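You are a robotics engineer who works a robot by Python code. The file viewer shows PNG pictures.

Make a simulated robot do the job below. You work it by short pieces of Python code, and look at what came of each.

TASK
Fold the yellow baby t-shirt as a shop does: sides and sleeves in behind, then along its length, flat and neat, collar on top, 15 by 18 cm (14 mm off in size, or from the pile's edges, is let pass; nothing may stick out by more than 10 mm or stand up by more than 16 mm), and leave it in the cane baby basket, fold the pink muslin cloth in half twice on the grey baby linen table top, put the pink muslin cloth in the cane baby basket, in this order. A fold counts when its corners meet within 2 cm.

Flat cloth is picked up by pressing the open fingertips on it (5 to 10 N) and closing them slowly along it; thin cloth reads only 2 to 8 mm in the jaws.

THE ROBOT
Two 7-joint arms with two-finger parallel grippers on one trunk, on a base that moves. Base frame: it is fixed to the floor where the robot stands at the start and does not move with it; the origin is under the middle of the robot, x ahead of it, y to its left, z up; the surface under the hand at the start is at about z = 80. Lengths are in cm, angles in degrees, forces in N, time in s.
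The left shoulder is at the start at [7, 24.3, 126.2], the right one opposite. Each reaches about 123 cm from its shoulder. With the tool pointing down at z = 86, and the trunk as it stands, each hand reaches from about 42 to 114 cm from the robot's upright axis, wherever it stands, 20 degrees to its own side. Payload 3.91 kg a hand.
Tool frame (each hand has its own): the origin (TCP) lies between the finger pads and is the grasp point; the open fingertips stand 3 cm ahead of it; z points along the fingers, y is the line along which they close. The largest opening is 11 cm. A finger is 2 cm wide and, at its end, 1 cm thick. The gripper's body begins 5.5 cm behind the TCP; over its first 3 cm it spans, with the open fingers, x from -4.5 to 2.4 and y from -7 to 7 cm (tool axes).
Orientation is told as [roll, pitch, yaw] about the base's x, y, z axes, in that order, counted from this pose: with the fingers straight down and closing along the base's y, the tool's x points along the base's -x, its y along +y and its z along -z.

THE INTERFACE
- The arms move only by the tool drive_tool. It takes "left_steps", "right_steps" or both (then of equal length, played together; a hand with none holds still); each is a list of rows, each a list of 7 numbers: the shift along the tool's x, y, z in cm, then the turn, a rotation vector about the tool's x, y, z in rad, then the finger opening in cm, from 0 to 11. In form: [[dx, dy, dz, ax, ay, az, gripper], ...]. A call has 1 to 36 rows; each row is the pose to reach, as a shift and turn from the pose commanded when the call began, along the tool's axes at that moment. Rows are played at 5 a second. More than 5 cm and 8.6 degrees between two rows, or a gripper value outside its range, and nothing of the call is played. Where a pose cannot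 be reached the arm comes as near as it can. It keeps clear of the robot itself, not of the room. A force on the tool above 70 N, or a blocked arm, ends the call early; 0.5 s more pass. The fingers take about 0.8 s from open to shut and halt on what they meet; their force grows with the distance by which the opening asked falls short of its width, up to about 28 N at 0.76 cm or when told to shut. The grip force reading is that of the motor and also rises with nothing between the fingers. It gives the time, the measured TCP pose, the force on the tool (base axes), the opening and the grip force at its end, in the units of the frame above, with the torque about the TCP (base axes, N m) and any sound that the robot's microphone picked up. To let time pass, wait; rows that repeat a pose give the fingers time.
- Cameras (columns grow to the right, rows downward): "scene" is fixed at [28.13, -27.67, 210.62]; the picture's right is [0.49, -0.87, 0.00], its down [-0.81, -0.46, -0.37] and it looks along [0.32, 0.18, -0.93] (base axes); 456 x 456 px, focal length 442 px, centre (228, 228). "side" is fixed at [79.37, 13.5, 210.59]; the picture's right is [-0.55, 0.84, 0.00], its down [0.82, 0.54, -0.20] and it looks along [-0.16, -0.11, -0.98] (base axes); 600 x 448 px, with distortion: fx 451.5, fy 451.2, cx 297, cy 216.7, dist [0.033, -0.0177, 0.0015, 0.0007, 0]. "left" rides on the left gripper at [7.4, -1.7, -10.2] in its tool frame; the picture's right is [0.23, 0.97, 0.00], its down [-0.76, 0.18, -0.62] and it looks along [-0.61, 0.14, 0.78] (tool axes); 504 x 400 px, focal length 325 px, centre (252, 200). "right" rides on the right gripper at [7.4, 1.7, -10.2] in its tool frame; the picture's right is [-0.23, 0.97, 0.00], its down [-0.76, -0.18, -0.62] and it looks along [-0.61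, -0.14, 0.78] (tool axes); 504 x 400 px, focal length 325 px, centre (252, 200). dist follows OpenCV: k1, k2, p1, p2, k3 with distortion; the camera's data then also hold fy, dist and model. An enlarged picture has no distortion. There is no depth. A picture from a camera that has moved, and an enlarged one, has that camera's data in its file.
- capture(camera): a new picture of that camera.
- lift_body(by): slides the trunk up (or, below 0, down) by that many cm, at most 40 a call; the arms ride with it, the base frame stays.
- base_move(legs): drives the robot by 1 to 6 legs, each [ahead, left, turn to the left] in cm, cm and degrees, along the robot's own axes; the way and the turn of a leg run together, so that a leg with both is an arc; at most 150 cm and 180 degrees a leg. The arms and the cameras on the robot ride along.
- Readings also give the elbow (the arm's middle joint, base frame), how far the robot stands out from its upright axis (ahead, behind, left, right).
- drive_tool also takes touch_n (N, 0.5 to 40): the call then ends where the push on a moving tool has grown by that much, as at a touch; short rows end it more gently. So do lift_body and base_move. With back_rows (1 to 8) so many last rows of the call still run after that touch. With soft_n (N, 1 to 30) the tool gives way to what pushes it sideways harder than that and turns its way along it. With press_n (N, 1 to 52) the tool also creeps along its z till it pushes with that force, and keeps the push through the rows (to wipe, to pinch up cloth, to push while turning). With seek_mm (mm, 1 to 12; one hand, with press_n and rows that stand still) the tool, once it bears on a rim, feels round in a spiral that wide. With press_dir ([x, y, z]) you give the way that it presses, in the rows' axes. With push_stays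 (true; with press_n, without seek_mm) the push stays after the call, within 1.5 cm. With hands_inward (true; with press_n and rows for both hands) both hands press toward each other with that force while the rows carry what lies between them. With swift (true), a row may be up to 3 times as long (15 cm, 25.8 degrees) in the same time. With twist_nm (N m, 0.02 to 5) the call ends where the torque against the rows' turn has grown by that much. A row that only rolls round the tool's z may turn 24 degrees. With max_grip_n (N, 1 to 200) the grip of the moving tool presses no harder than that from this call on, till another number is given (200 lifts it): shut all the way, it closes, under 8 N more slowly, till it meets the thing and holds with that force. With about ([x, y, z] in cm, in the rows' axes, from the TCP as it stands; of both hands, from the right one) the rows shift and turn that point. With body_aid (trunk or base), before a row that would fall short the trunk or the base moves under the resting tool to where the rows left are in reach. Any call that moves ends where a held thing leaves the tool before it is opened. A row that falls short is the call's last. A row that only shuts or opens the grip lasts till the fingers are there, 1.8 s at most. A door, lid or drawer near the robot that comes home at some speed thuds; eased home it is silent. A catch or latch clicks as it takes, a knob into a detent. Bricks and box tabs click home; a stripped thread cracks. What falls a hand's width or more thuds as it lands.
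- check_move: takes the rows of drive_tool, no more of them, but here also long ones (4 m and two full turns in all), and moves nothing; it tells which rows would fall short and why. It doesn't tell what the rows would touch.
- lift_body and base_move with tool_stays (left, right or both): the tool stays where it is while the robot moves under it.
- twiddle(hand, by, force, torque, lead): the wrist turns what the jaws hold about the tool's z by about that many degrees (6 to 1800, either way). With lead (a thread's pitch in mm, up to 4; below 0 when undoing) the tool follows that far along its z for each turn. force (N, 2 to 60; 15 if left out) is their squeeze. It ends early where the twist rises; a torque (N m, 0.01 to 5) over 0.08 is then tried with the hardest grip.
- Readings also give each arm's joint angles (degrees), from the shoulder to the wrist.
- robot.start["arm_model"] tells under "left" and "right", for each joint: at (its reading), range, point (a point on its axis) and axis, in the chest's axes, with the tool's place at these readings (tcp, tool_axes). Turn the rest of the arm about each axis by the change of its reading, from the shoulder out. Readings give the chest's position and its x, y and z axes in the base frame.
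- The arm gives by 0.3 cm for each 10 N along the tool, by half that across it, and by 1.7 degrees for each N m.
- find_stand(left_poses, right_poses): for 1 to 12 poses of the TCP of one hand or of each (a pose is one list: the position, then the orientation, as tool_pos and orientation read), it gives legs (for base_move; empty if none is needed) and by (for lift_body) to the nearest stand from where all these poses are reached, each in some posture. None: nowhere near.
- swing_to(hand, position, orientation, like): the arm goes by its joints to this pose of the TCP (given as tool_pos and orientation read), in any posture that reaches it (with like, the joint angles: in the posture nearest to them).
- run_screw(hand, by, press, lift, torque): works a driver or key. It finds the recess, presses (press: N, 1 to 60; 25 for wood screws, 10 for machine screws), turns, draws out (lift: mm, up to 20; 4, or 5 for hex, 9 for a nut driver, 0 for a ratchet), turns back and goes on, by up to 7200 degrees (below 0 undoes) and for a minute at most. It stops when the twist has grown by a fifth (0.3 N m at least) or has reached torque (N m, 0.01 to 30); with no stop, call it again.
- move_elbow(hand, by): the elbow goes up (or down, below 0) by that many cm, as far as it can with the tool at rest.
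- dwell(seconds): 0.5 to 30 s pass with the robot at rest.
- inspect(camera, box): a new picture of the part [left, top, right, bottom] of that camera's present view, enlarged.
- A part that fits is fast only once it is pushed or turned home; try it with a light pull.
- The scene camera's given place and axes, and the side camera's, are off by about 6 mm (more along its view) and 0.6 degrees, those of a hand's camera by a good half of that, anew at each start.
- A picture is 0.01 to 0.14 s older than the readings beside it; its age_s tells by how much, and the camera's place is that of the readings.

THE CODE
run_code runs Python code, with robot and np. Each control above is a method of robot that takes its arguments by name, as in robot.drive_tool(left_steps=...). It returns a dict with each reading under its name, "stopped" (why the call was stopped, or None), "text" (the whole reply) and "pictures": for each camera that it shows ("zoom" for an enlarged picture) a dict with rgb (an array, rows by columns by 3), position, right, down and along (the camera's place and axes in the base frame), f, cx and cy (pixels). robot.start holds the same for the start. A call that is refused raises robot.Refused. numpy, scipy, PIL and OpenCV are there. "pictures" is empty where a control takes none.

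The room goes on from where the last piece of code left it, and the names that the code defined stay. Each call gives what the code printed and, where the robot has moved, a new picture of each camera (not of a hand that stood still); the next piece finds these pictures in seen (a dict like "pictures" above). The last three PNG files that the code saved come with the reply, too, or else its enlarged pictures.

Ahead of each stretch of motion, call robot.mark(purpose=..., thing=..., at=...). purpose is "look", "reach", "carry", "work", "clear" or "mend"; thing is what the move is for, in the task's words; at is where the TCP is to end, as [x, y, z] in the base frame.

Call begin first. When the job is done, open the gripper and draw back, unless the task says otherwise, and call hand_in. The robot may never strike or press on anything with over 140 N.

Request:
begin()

```text
The code runs in /workdir/runs/start0.
clock: 0.0
left_tool_pos: [44.0, 24.19, 72.86]
left_orientation: [0.0, 0.0, 0.0]
left_wrist_force: [0.0, 0.0, 0.0]
left_torque: [0.0, 0.0, 0.0]
left_gripper_width: 11.02
left_gripper_force: 0.0
left_joint angles: [-13.5, 13.0, -7.2, 131.2, 12.0, -115.0, 15.5]
left_elbow: [-1.8, 36.0, 74.1]
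right_tool_pos: [72.44, -27.56, 141.13]
right_orientation: [0.1, 0.0, 0.0]
right_wrist_force: [0.0, 0.0, 0.0]
right_torque: [0.0, 0.0, 0.0]
right_gripper_width: 11.02
right_gripper_force: 0.0
right_joint angles: [106.7, 48.5, -74.4, 99.2, -73.4, 115.3, -124.0]
right_elbow: [43.6, -62.4, 138.3]
trunk travel left (down, up): [-70.7, 23.3]
robot x, y, heading: [-0.3, -0.16, -0.1]
stands out: [79.0, 27.0, 43.0, 72.0]
chest position: [0.8, -0.2, 126.17]
chest axes: [[1.0, 0.0, -0.0063], [0.0, 1.0, 0.0015], [0.0063, -0.0015, 1.0]]
at 0 s; pictures: scene, right, left, side
```

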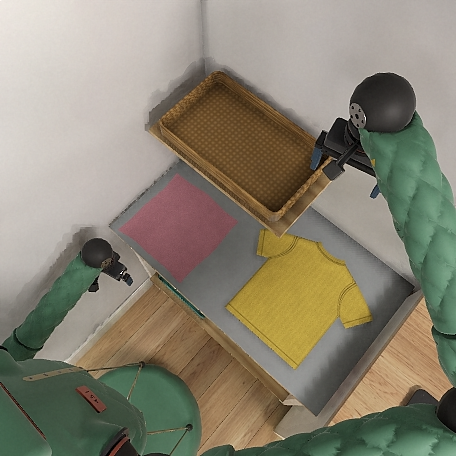

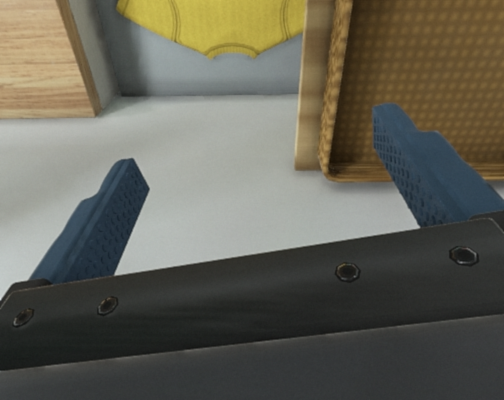

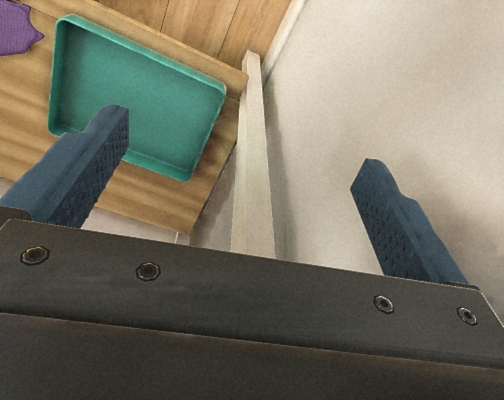

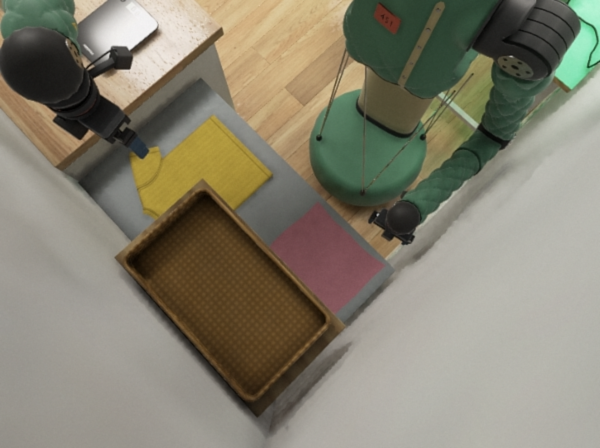

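```python
import numpy as np, cv2, json
from PIL import Image
print(robot.start.keys())
for k,v in robot.start['pictures'].items():
    print(k, {a:(b if a!='rgb' else b.shape) for a,b in v.items()})
print(robot.start['arm_model'])
print(robot.start['text'])
r=robot.inspect(camera='scene', box=[100,50,430,430])
z=r['pictures']['zoom']; print({a:(b if a!='rgb' else b.shape) for a,b in z.items()})
r=robot.inspect(camera='side', box=[50,50,420,430])
z=r['pictures']['zoom']; print({a:(b if a!='rgb' else b.shape) for a,b in z.items()})
```

```text
dict_keys(['stopped', 'text', 'clock', 'left_tool_pos', 'left_orientation', 'left_wrist_force', 'left_torque', 'left_gripper_width', 'left_gripper_force', 'left_joint angles', 'left_elbow', 'right_tool_pos', 'right_orientation', 'right_wrist_force', 'right_torque', 'right_gripper_width', 'right_gripper_force', 'right_joint angles', 'right_elbow', 'trunk travel left (down, up)', 'robot x, y, heading', 'stands out', 'chest position', 'chest axes', 'pictures', 'arm_model'])
scene {'position': array([ 28.13, -27.67, 210.62]), 'right': array([ 0.4893, -0.8721,  0.    ]), 'down': array([-0.8109, -0.455 , -0.3681]), 'along': array([ 0.321 ,  0.1801, -0.9298]), 'f': 441.5, 'cx': 228.0, 'cy': 228.0, 'age_s': 0.076, 'rgb': (456, 456, 3)}
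right {'position': array([ 65.04, -25.92, 151.29]), 'right': array([0.2286, 0.9735, 0.0017]), 'down': array([ 0.7621, -0.1801,  0.6219]), 'along': array([ 0.6057, -0.1408, -0.7831]), 'f': 324.6, 'cx': 252.0, 'cy': 200.0, 'age_s': 0.025, 'rgb': (400, 504, 3)}
left {'position': array([36.58, 22.48, 83.04]), 'right': array([-0.2267,  0.974 ,  0.0021]), 'down': array([0.7622, 0.176 , 0.6229]), 'along': array([ 0.6064,  0.1428, -0.7822]), 'f': 324.6, 'cx': 252.0, 'cy': 200.0, 'age_s': 0.041, 'rgb': (400, 504, 3)}
side {'position': array([ 79.37,  13.5 , 210.59]), 'right': array([-0.5495,  0.8355,  0.    ]), 'down': array([ 0.8193,  0.5389, -0.1956]), 'along': array([-0.1634, -0.1075, -0.9807]), 'f': 451.5, 'cx': 297.0, 'cy': 216.7, 'fy': 451.2, 'dist': array([ 0.033 , -0.0177,  0.0015,  0.0007,  0.    ]), 'model': 'radial', 'age_s': 0.06, 'rgb': (448, 600, 3)}
{'left': {'at': [-13.51, 13.05, -7.22, 131.19, 11.99, -115.03, 15.48], 'range': [[-66.0, 170.0], [-23.0, 147.0], [-147.0, 147.0], [2.0, 144.0], [-164.0, 164.0], [-115.0, 115.0], [-172.0, 172.0]], 'point': [[6.2, 15.78, 0.09], [6.2, 24.45, 0.07], [2.61, 28.08, -15.32], [-2.22, 36.12, -52.19], [13.37, 32.61, -48.52], [42.84, 24.46, -33.77], [42.91, 24.44, -39.27]], 'axis': [[0.0, -1.0, 0.0015], [0.9738, -0.0004, -0.2275], [0.2216, -0.2243, 0.949], [-0.1734, -0.9667, -0.188], [-0.8681, 0.2402, -0.4344], [-0.2662, -0.9639, -0.001], [-0.0124, 0.0024, 0.9999]], 'slides': [False, False, False, False, False, False, False], 'tcp': [43.08, 24.41, -52.77], 'tool_axes': [[-0.9999, -0.0007, -0.0124], [-0.0006, 1.0, -0.0024], [0.0124, -0.0024, -0.9999]]}, 'right': {'at': [106.75, 48.5, -74.39, 99.18, -73.4, 115.26, -124.04], 'range': [[-66.0, 170.0], [-23.0, 147.0], [-147.0, 147.0], [2.0, 144.0], [-164.0, 164.0], [-115.0, 115.0], [-172.0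, 172.0]], 'point': [[6.2, -15.39, 0.14], [6.2, -24.05, 0.15], [16.48, -36.2, 3.33], [42.72, -62.17, 12.49], [53.41, -52.55, 20.38], [70.43, -27.08, 35.01], [70.49, -27.1, 29.52]], 'axis': [[0.0, -1.0, 0.0015], [0.2942, -0.0015, -0.9557], [0.6333, -0.7486, 0.1961], [-0.476, -0.177, 0.8614], [0.5013, 0.7502, 0.4312], [-0.8284, 0.56, -0.0111], [0.0119, -0.0021, -0.9999]], 'slides': [False, False, False, False, False, False, False], 'tcp': [70.65, -27.12, 16.02], 'tool_axes': [[-0.9999, 0.0003, -0.0119], [0.0004, 1.0, -0.0021], [0.0119, -0.0021, -0.9999]]}}
clock: 0.0
left_tool_pos: [44.0, 24.19, 72.86]
left_orientation: [0.0, 0.0, 0.0]
left_wrist_force: [0.0, 0.0, 0.0]
left_torque: [0.0, 0.0, 0.0]
left_gripper_width: 11.02
left_gripper_force: 0.0
left_joint angles: [-13.5, 13.0, -7.2, 131.2, 12.0, -115.0, 15.5]
left_elbow: [-1.8, 36.0, 74.1]
right_tool_pos: [72.44, -27.56, 141.13]
right_orientation: [0.1, 0.0, 0.0]
right_wrist_force: [0.0, 0.0, 0.0]
right_torque: [0.0, 0.0, 0.0]
right_gripper_width: 11.02
right_gripper_force: 0.0
right_joint angles: [106.7, 48.5, -74.4, 99.2, -73.4, 115.3, -124.0]
right_elbow: [43.6, -62.4, 138.3]
trunk travel left (down, up): [-70.7, 23.3]
robot x, y, heading: [-0.3, -0.16, -0.1]
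stands out: [79.0, 27.0, 43.0, 72.0]
chest position: [0.8, -0.2, 126.17]
chest axes: [[1.0, 0.0, -0.0063], [0.0, 1.0, 0.0015], [0.0063, -0.0015, 1.0]]
{'position': array([ 28.13, -27.67, 210.62]), 'right': array([ 0.4893, -0.8721,  0.    ]), 'down': array([-0.8109, -0.455 , -0.3681]), 'along': array([ 0.321 ,  0.1801, -0.9298]), 'f': 529.8, 'cx': 183.6, 'cy': 213.6, 'age_s': 0.076, 'rgb': (456, 456, 3)}
{'position': array([ 79.37,  13.5 , 210.59]), 'right': array([-0.5495,  0.8355,  0.    ]), 'down': array([ 0.8193,  0.5389, -0.1956]), 'along': array([-0.1634, -0.1075, -0.9807]), 'f': 533.7, 'cx': 365.8, 'cy': 196.6, 'age_s': 0.06, 'rgb': (447, 600, 3)}
at 0 s; pictures: 002_zoom.png, 003_zoom.png
```

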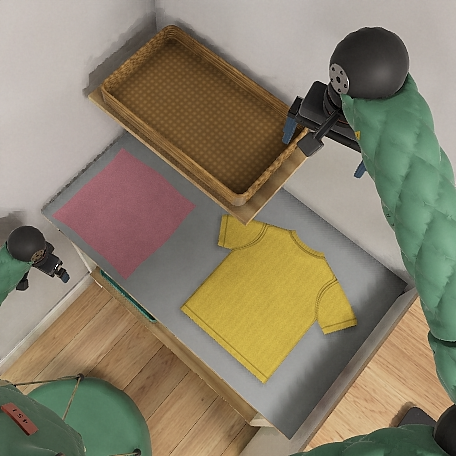

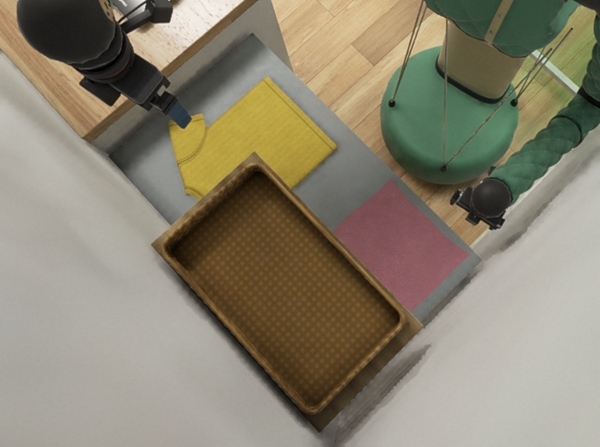

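```python
Z={}
def zoom(cam,box,name=None):
    r=robot.inspect(camera=cam, box=box); z=r['pictures']['zoom']
    if name: Z[name]=z
    return z
def save(p,name,scale=2):
    im=Image.fromarray(p['rgb'] if isinstance(p,dict) else p); im=im.resize((im.width*scale,im.height*scale),Image.LANCZOS); im.save(name)
z=zoom('scene',[215,215,385,385],'sh_sc'); save(z,'a.png')
z=zoom('side',[120,100,290,240],'sh_sd'); save(z,'b.png')
z=zoom('scene',[100,160,250,310],'pk_sc'); save(z,'c.png')
```

```text
at 0 s; pictures: a.png, b.png, c.png
```

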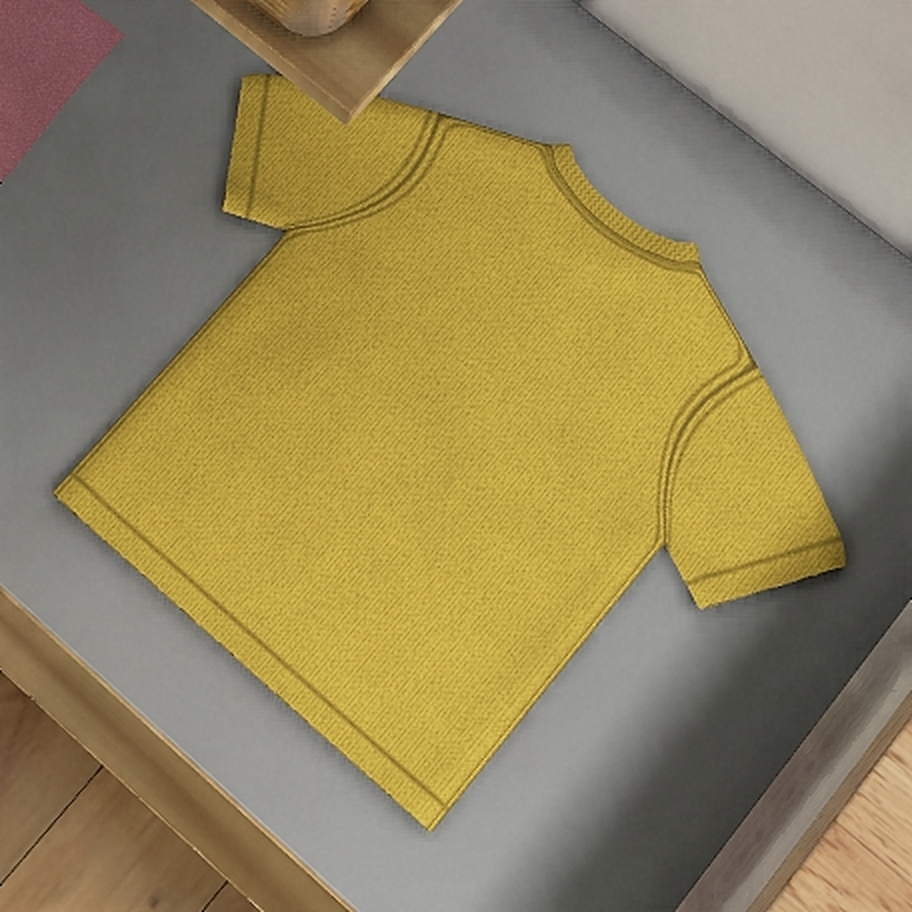

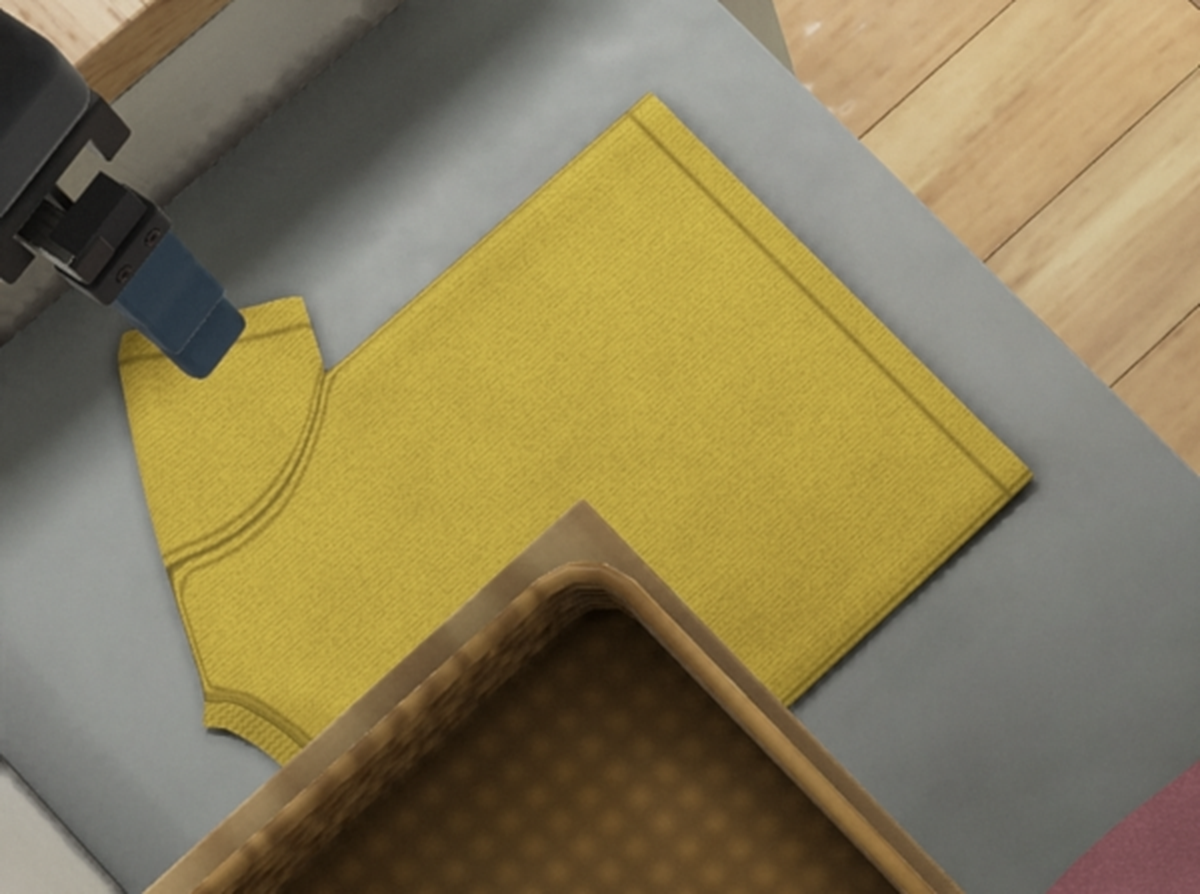

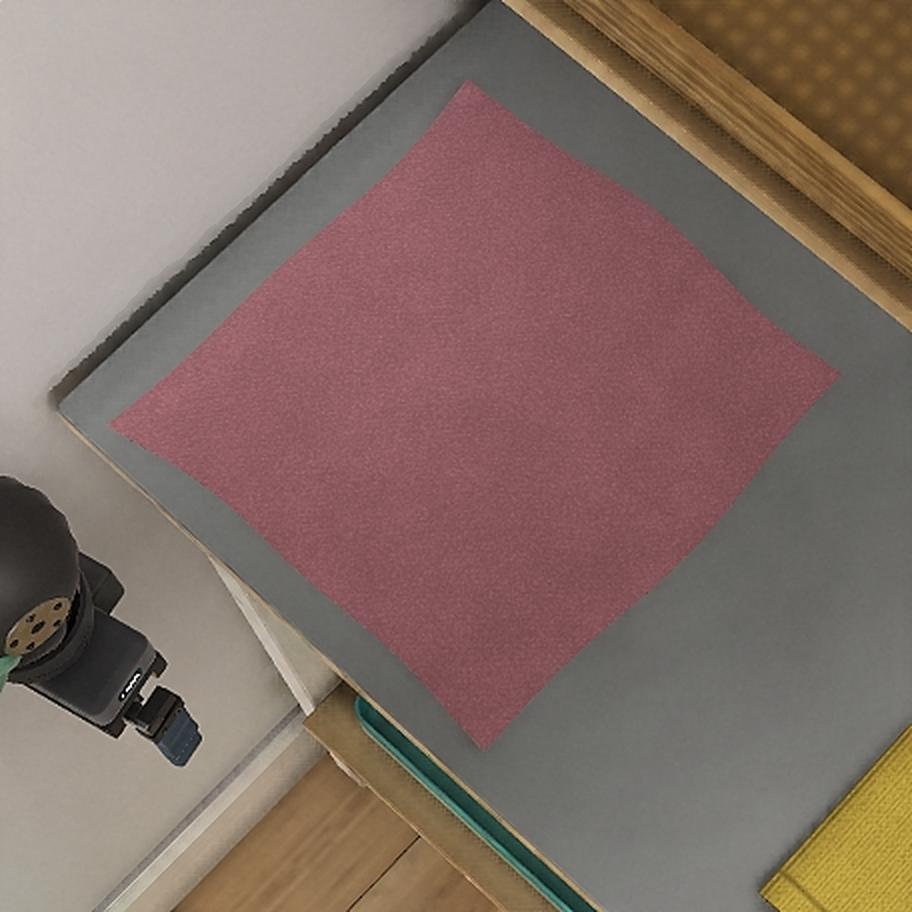

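```python
def ray(p,u,v,s=1):
    u=u/s; v=v/s
    x=(u-p['cx'])/p['f']; y=(v-p['cy'])/p.get('fy',p['f'])
    if 'dist' in p and p['dist'] is not None:
        q=cv2.undistortPoints(np.array([[[x,y]]],float),np.eye(3),np.array(p['dist'],float))[0,0]; x,y=q
    d=p['along']+x*p['right']+y*p['down']
    return np.array(p['position'],float), d/np.linalg.norm(d)
def onz(p,u,v,z,s=1):
    o,d=ray(p,u,v,s); return o+d*(z-o[2])/d[2]
def tri(*rays):
    A=np.zeros((3,3)); b=np.zeros(3)
    for o,d in rays:
        M=np.eye(3)-np.outer(d,d); A+=M; b+=M@o
    X=np.linalg.solve(A,b)
    return X,[round(float(np.linalg.norm(np.cross(X-o,d))),2) for o,d in rays]
def proj(p,X):
    X=np.atleast_2d(X)-p['position']
    w=X@p['along']; x=X@p['right']/w; y=X@p['down']/w
    if 'dist' in p and p['dist'] is not None:
        k1,k2,p1,p2,k3=p['dist']; r2=x*x+y*y; f=1+k1*r2+k2*r2*r2+k3*r2**3
        x,y=x*f+2*p1*x*y+p2*(r2+2*x*x), y*f+p1*(r2+2*y*y)+2*p2*x*y
    return np.stack([x*p['f']+p['cx'],y*p.get('fy',p['f'])+p['cy']],-1)
np.set_printoptions(precision=2,suppress=True)
a,b=Z['sh_sc'],Z['sh_sd']
pairs={'hemR':((432,831),(651,94)),'hemL':((54,492),(1034,476)),'pitR':((665,545),(327,373)),'cuffRlo':((702,609),(302,297)),'cuffRhi':((846,566),(121,334)),'shR':((757,369),(164,560)),'neckR':((696,244),(204,727))}
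for k,(p,q) in pairs.items():
    print(k,tri(ray(a,*p,2),ray(b,*q,2)))
z=zoom('scene',[135,55,345,265],'bk_sc'); save(z,'a.png')
z=zoom('side',[100,165,370,430],'bk_sd'); save(z,'b.png')
z=zoom('side',[250,180,420,330],'pk_sd'); save(z,'c.png')
```

```text
hemR (array([ 44.98, -40.08,  79.92]), [0.01, 0.01])
hemL (array([ 50.8 , -13.88,  80.07]), [0.06, 0.06])
pitR (array([ 64.88, -44.75,  79.69]), [0.09, 0.09])
cuffRlo (array([ 62.55, -47.84,  80.11]), [0.06, 0.06])
cuffRhi (array([ 68.68, -53.91,  79.93]), [0.17, 0.17])
shR (array([ 76.39, -45.24,  80.33]), [0.21, 0.21])
neckR (array([ 81.78, -39.28,  79.47]), [0.14, 0.14])
at 0 s; pictures: a.png, b.png, c.png
```

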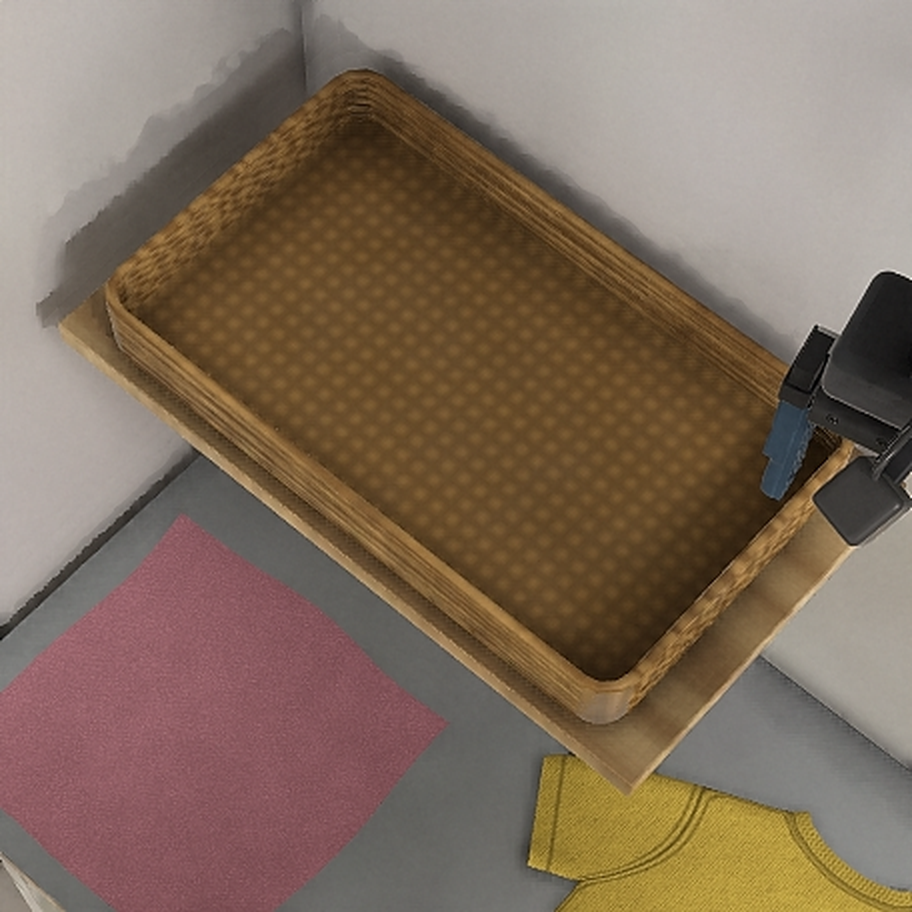

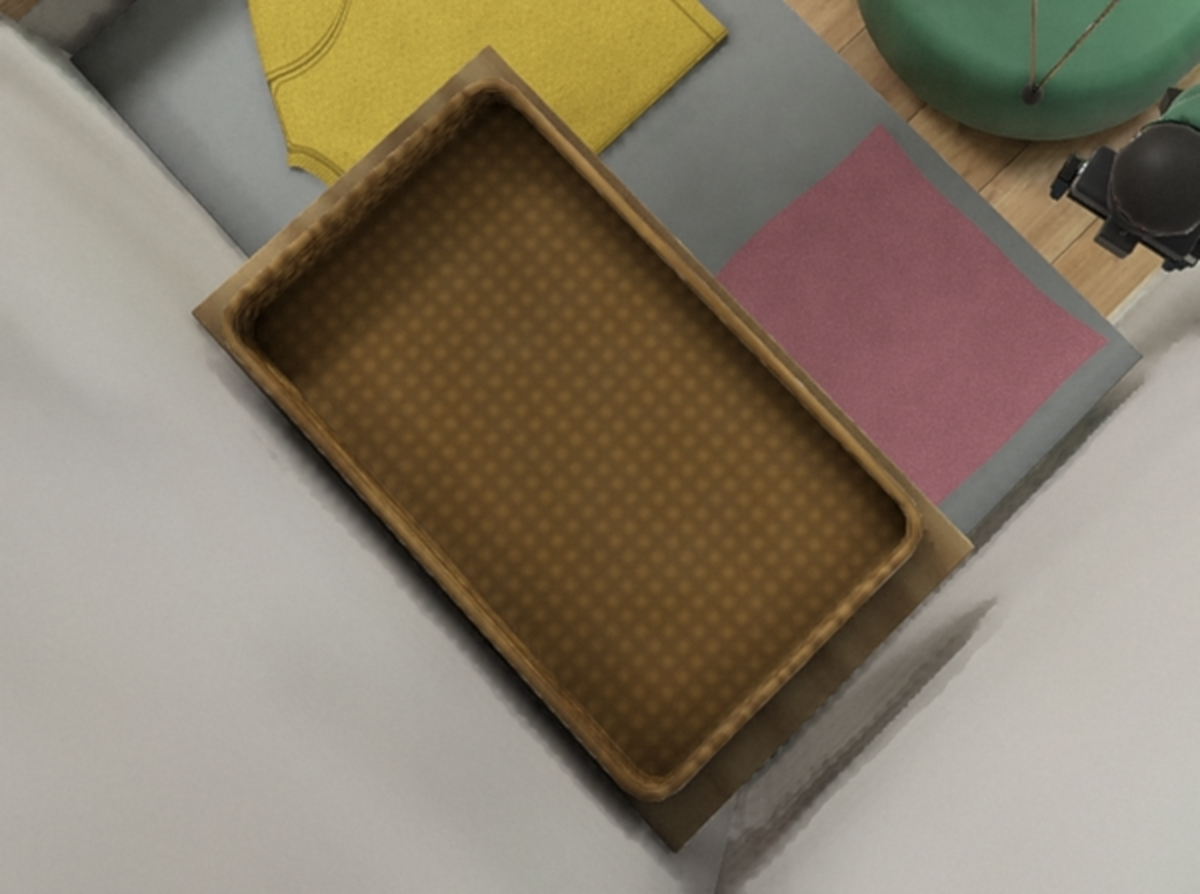

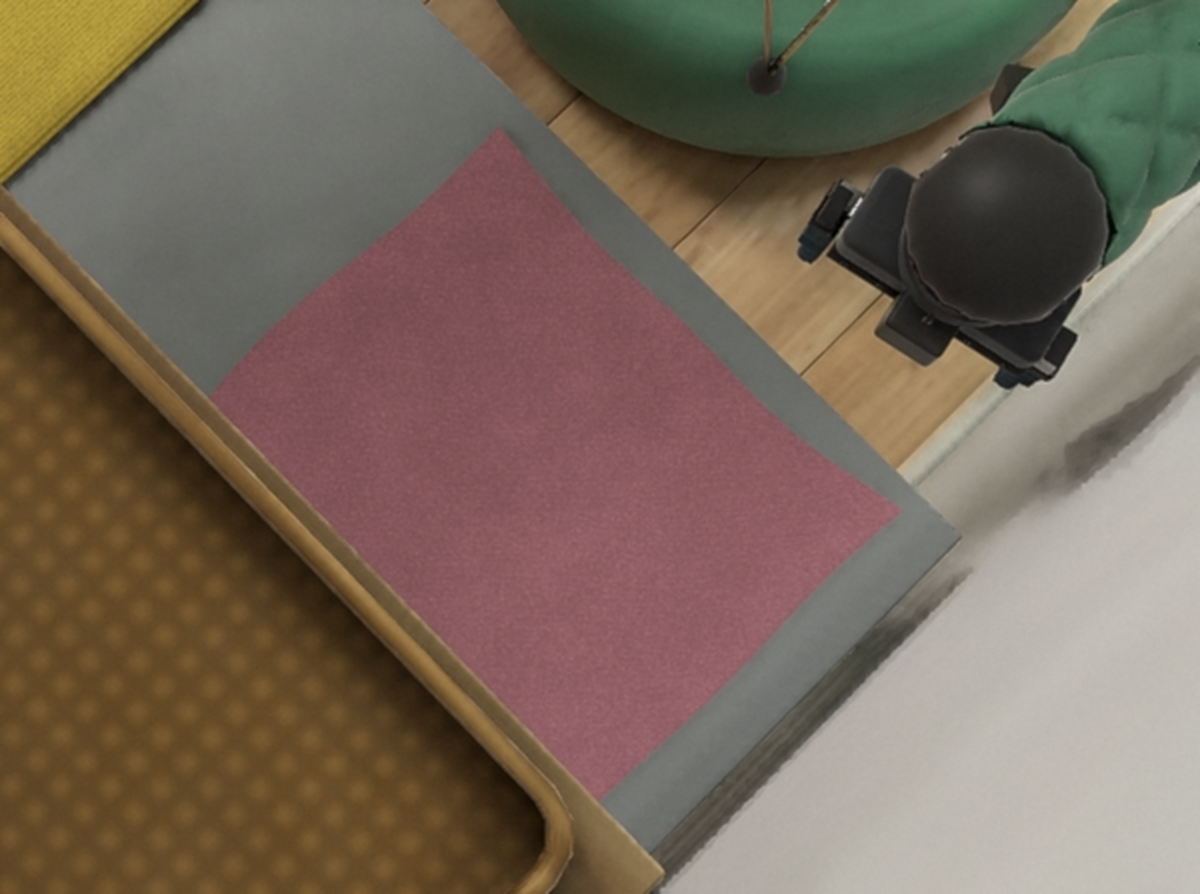

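```python
a,b=Z['bk_sc'],Z['bk_sd']
pairs={'shelf front right':((630,781),(489,46)),'shelf front left':((59,324),(973,545)),
'rim FR':((612,688),(490,85)),'rim FL':((110,285),(917,530)),'rim BL':((357,73),(657,795))}
for k,(p,q) in pairs.items():
    print(k,tri(ray(a,*p,2),ray(b,*q,2)))
a,b=Z['pk_sc'],Z['pk_sd']
for k,(p,q) in {'pk near R':((484,749),(499,128)),'pk near L':((110,426),(901,511)),'table near L':((58,406),(961,539))}.items():
    print(k,tri(ray(a,*p,2),ray(b,*q,2)))
print('pk far L',onz(a,468,80,80,2),'pk far R',onz(a,840,373,80,2))
from PIL import ImageDraw
def ortho(p,x0,x1,y0,y1,z=80,ppc=10,grid=5,frame=None):
    # picture: up = +x, left = +y
    H=int((x1-x0)*ppc); W=int((y1-y0)*ppc)
    xs=x1-(np.arange(H)+.5)/ppc; ys=y1-(np.arange(W)+.5)/ppc
    X,Y=np.meshgrid(xs,ys,indexing='ij')
    P=np.stack([X.ravel(),Y.ravel(),np.full(X.size,z)],-1)
    if frame is not None: P=frame(P)
    uv=proj(p,P).reshape(H,W,2).astype(np.float32)-0.5
    im=cv2.remap(np.ascontiguousarray(p['rgb']),uv[...,0],uv[...,1],cv2.INTER_CUBIC)
    if grid:
        ov=im.copy()
        for x in np.arange(np.ceil(x0/grid)*grid,x1,grid):
            r=int((x1-x)*ppc); cv2.line(ov,(0,r),(W,r),(255,255,255),1); cv2.putText(im,'%g'%x,(2,r-2),0,0.4,(0,255,255),1); cv2.putText(ov,'%g'%x,(2,r-2),0,0.4,(0,255,255),1)
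        for y in np.arange(np.ceil(y0/grid)*grid,y1,grid):
            c=int((y1-y)*ppc); cv2.line(ov,(c,0),(c,H),(255,255,255),1); cv2.putText(im,'%g'%y,(c+2,12),0,0.4,(0,255,255),1); cv2.putText(ov,'%g'%y,(c+2,12),0,0.4,(0,255,255),1)
        im=cv2.addWeighted(im,0.7,ov,0.3,0)
    return im
S=robot.start['pictures']
Image.fromarray(ortho(S['scene'],20,120,-80,50,ppc=8,grid=10)).save('a.png')
Image.fromarray(ortho(S['side'],20,120,-80,50,ppc=8,grid=10)).save('b.png')
```

```text
shelf front right (array([ 67.16, -20.25, 111.04]), [0.06, 0.06])
shelf front left (array([ 77.04,  24.33, 110.26]), [0.13, 0.13])
rim FR (array([ 69.78, -17.26, 115.33]), [0.02, 0.02])
rim FL (array([ 78.27,  20.48, 115.47]), [0.11, 0.11])
rim BL (array([ 99.57,  15.91, 114.67]), [0.12, 0.12])
pk near R (array([50.34,  1.75, 79.73]), [0.09, 0.09])
pk near L (array([55.6 , 28.32, 79.04]), [0.22, 0.22])
table near L (array([55.18, 31.43, 78.98]), [0.27, 0.27])
pk far L [82.08 22.18 80.  ] pk far R [76.81 -4.09 80.  ]
at 0 s; pictures: a.png, b.png
```

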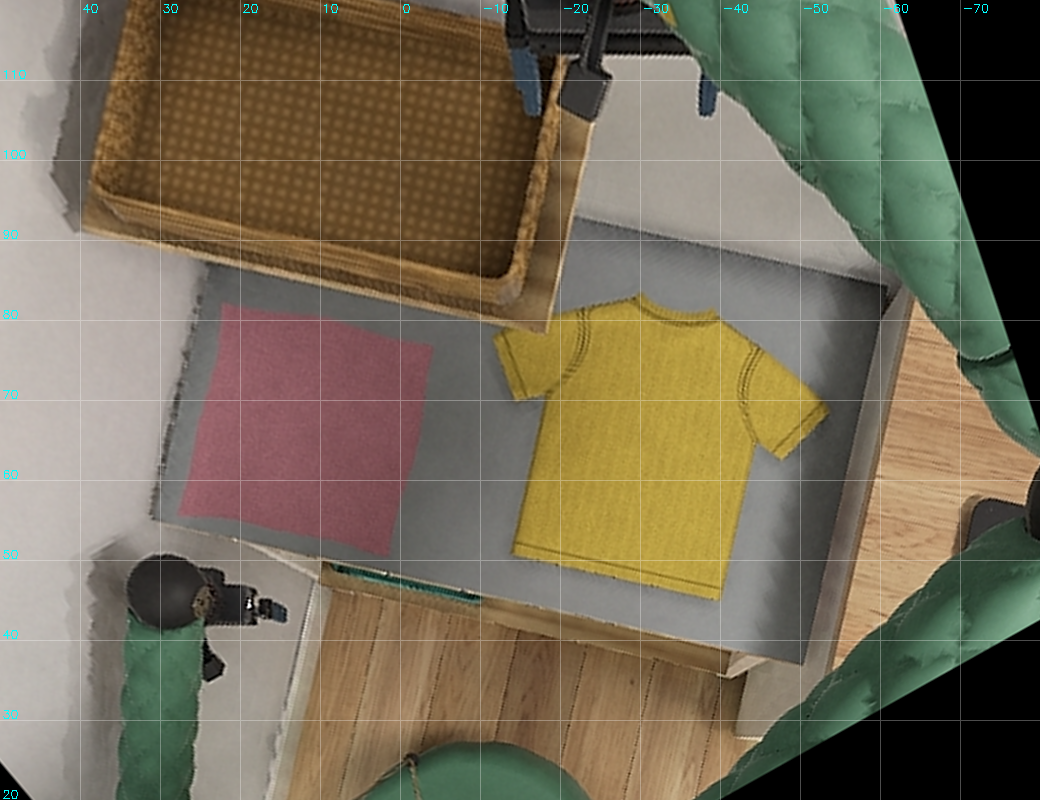

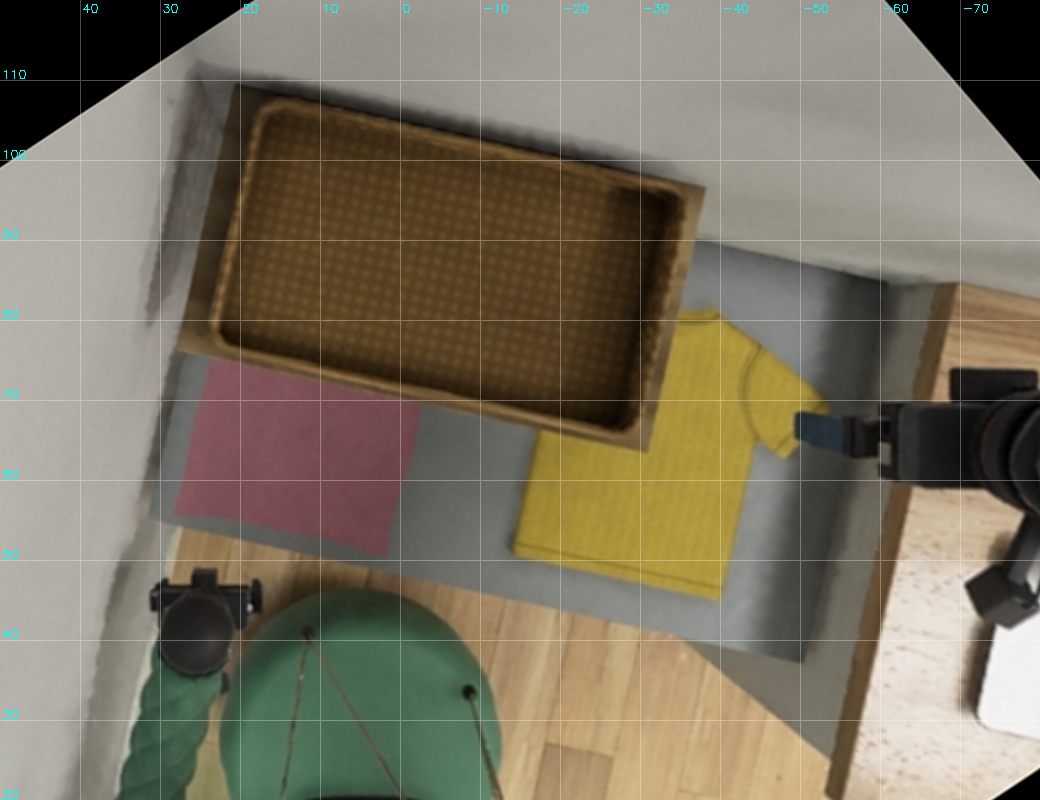

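```python
TH=np.radians(-12.4)
U=np.array([np.cos(TH),np.sin(TH),0]); V=np.array([-np.sin(TH),np.cos(TH),0]); W=np.array([0,0,1.])
RT=np.stack([U,V,W],1)
def B(p): return np.asarray(p,float)@RT.T   # table -> base
def T(p): return np.asarray(p,float)@RT     # base -> table
def ot(p,u0,u1,v0,v1,z=80,ppc=10,grid=5): return ortho(p,u0,u1,v0,v1,z,ppc,grid,frame=B)
Image.fromarray(ot(Z['sh_sc'],46,94,-46,10,ppc=20,z=80.2)).save('a.png')
for k,v in {'shelfFR':[67.16,-20.25,111],'shelfFL':[77.04,24.33,110.3],'rimFR':[69.78,-17.26,115.3],'rimFL':[78.27,20.48,115.5],'rimBL':[99.57,15.91,114.7],'tableNL':[55.18,31.43,79]}.items(): print(k,T(v))
z=zoom('scene',[250,230,456,456],'cab_sc'); save(z,'b.png')
z=zoom('side',[0,0,260,220],'cab_sd'); save(z,'c.png')
```

```text
shelfFR [ 69.94  -5.36 111.  ]
shelfFL [ 70.02  40.31 110.3 ]
rimFR [ 71.86  -1.87 115.3 ]
rimFL [ 72.05  36.81 115.5 ]
rimBL [ 93.83  36.92 114.7 ]
tableNL [47.14 42.55 79.  ]
at 0 s; pictures: a.png, b.png, c.png
```

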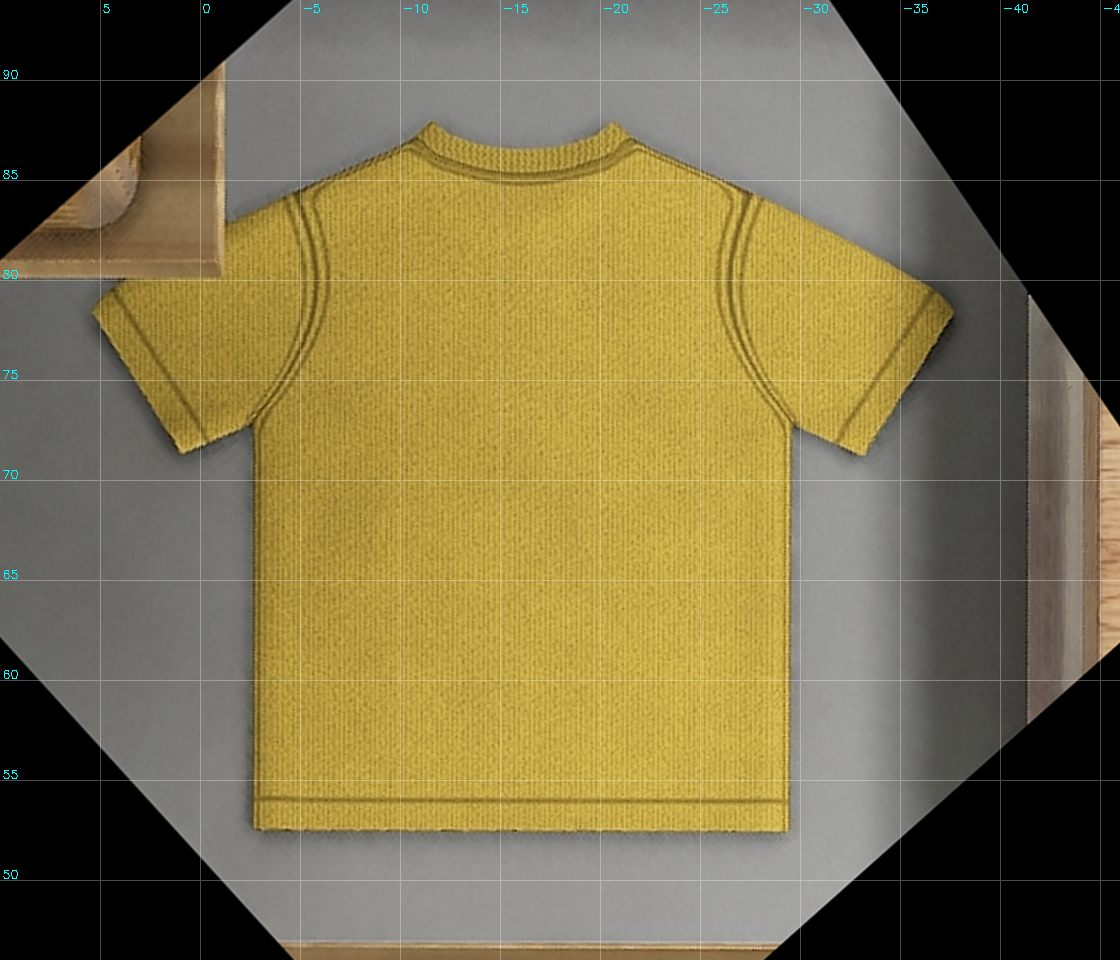

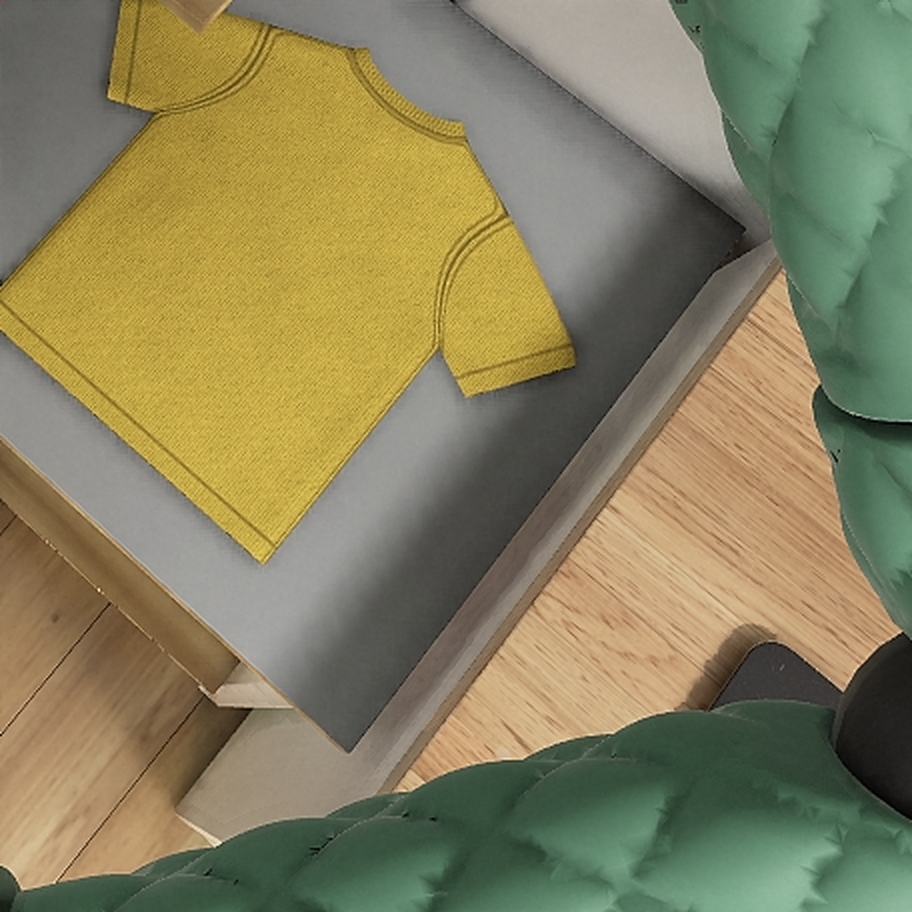

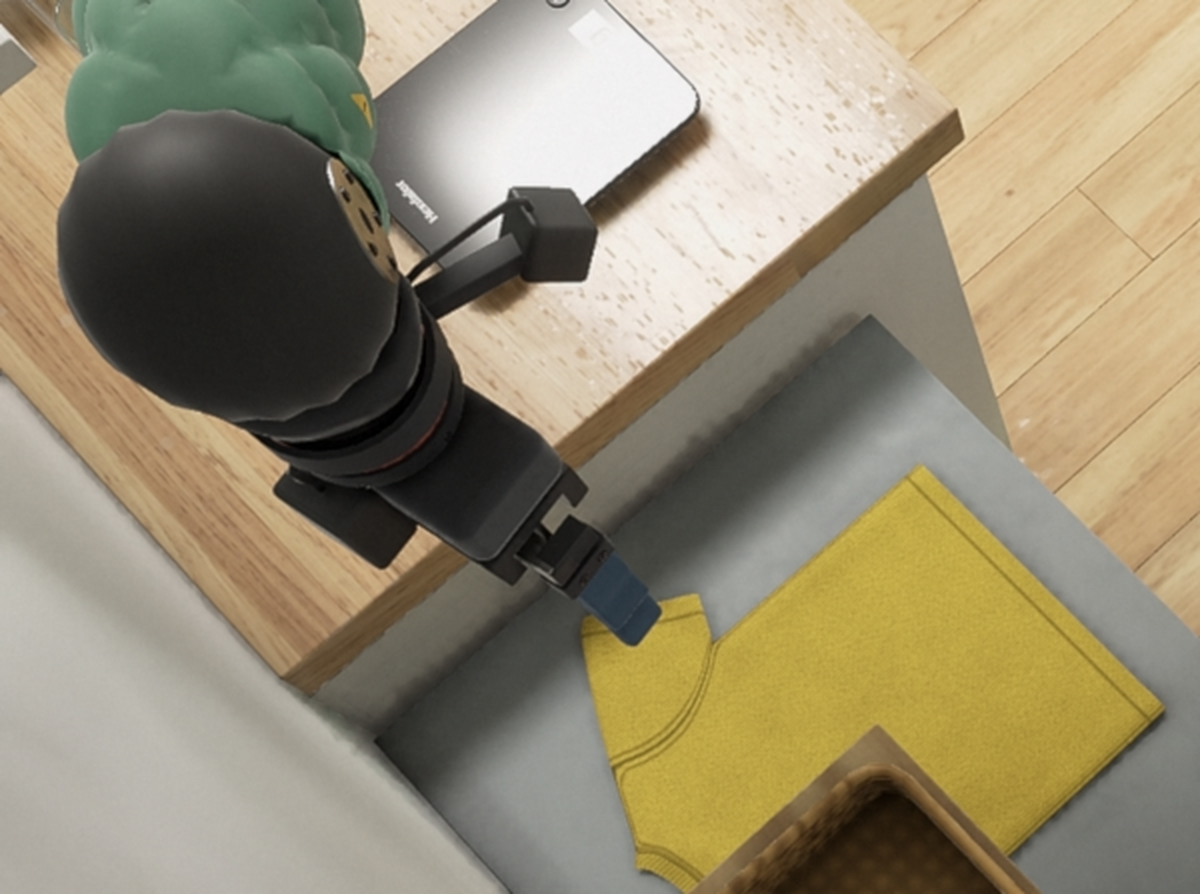

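```python
a,b=Z['cab_sc'],Z['cab_sd']
def plane(p,u1,u2,s=2):
    o,d1=ray(p,*u1,s); _,d2=ray(p,*u2,s); n=np.cross(d1,d2); return o,n/np.linalg.norm(n)
def hit(r,pl):
    o,d=r; return o+d*((pl[0]-o)@pl[1])/(d@pl[1])
pl=plane(a,(780,270),(400,790))
print('cab top edge',T(hit(ray(b,285,678,2),pl)),T(hit(ray(b,957,110,2),pl)))
print('table NR',T(tri(ray(a,350,752,2),ray(b,871,315,2))[0]),'FR',T(tri(ray(a,746,230,2),ray(b,376,741,2))[0]))
# shelf thickness
c=Z['sh_sc']
print([T(onz(c,347,123,z,2)) for z in (108,109,110,111)], [T(onz(c,350,109,z,2)) for z in (109,110,111)])
z=zoom('scene',[260,210,300,250],'t'); save(z,'a.png')
z=zoom('right',[0,0,504,400],'t2')
Image.fromarray(ot(S['right'],60,100,-50,20,ppc=14,z=80.2)).save('b.png')
z=zoom('scene',[60,220,160,320],'t3'); save(z,'c.png')
```

```text
cab top edge [ 95.61 -43.    91.04] [ 33.86 -43.4   90.15]
table NR [ 46.96 -41.36  79.75] FR [ 95.84 -41.74  79.03]
[array([ 70.29,  -5.28, 108.  ]), array([ 69.93,  -5.44, 109.  ]), array([ 69.57,  -5.59, 110.  ]), array([ 69.21,  -5.74, 111.  ])] [array([ 70.56,  -5.1 , 109.  ]), array([ 70.19,  -5.26, 110.  ]), array([ 69.82,  -5.42, 111.  ])]
at 0 s; pictures: a.png, b.png, c.png
```

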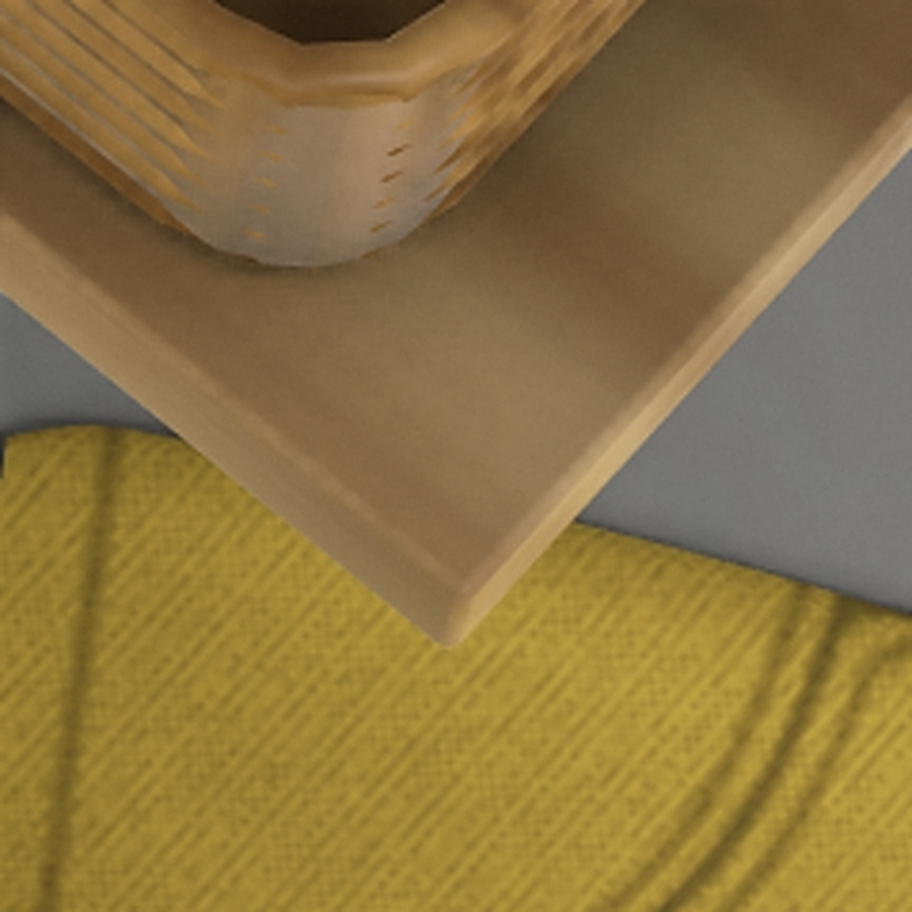

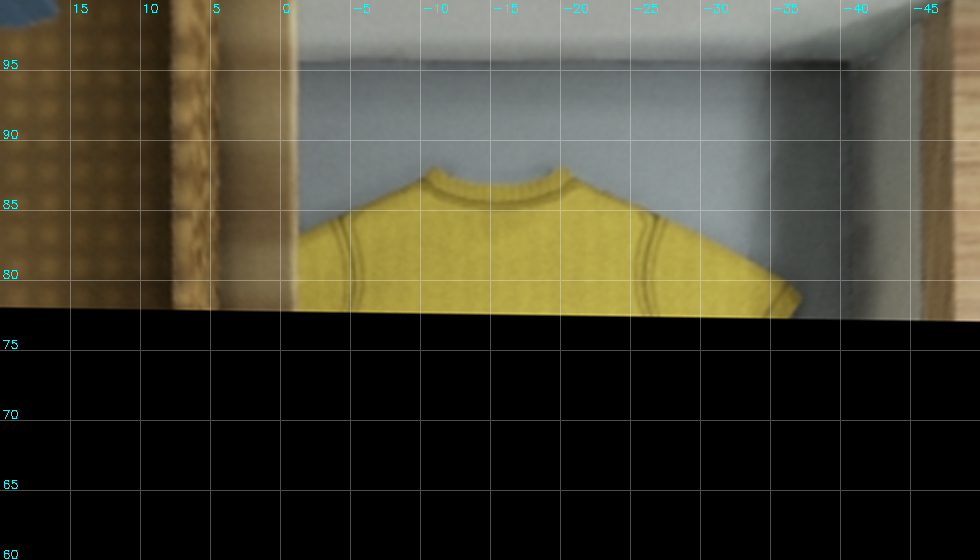

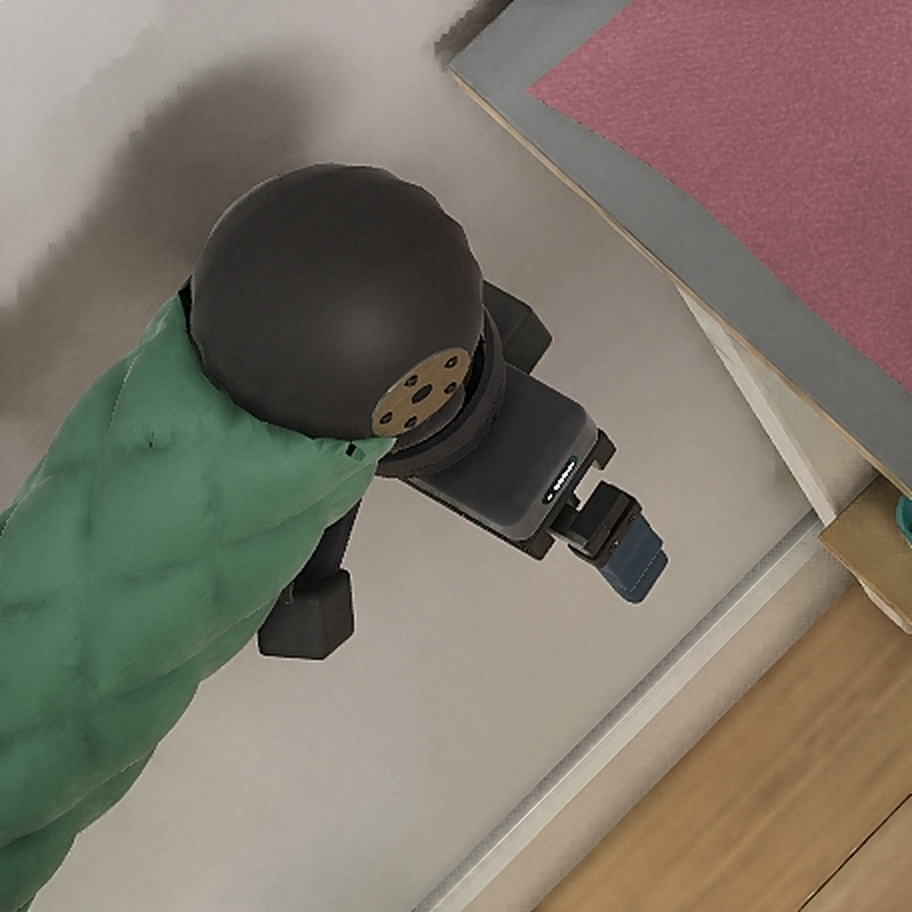

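```python
z=zoom('scene',[305,270,381,346],'t'); save(z,'a.png')
z=zoom('scene',[262,315,318,375],'t'); save(z,'b.png')
z=zoom('right',[100,0,320,100],'t'); save(z,'c.png')
```

```text
at 0 s; pictures: a.png, b.png, c.png
```

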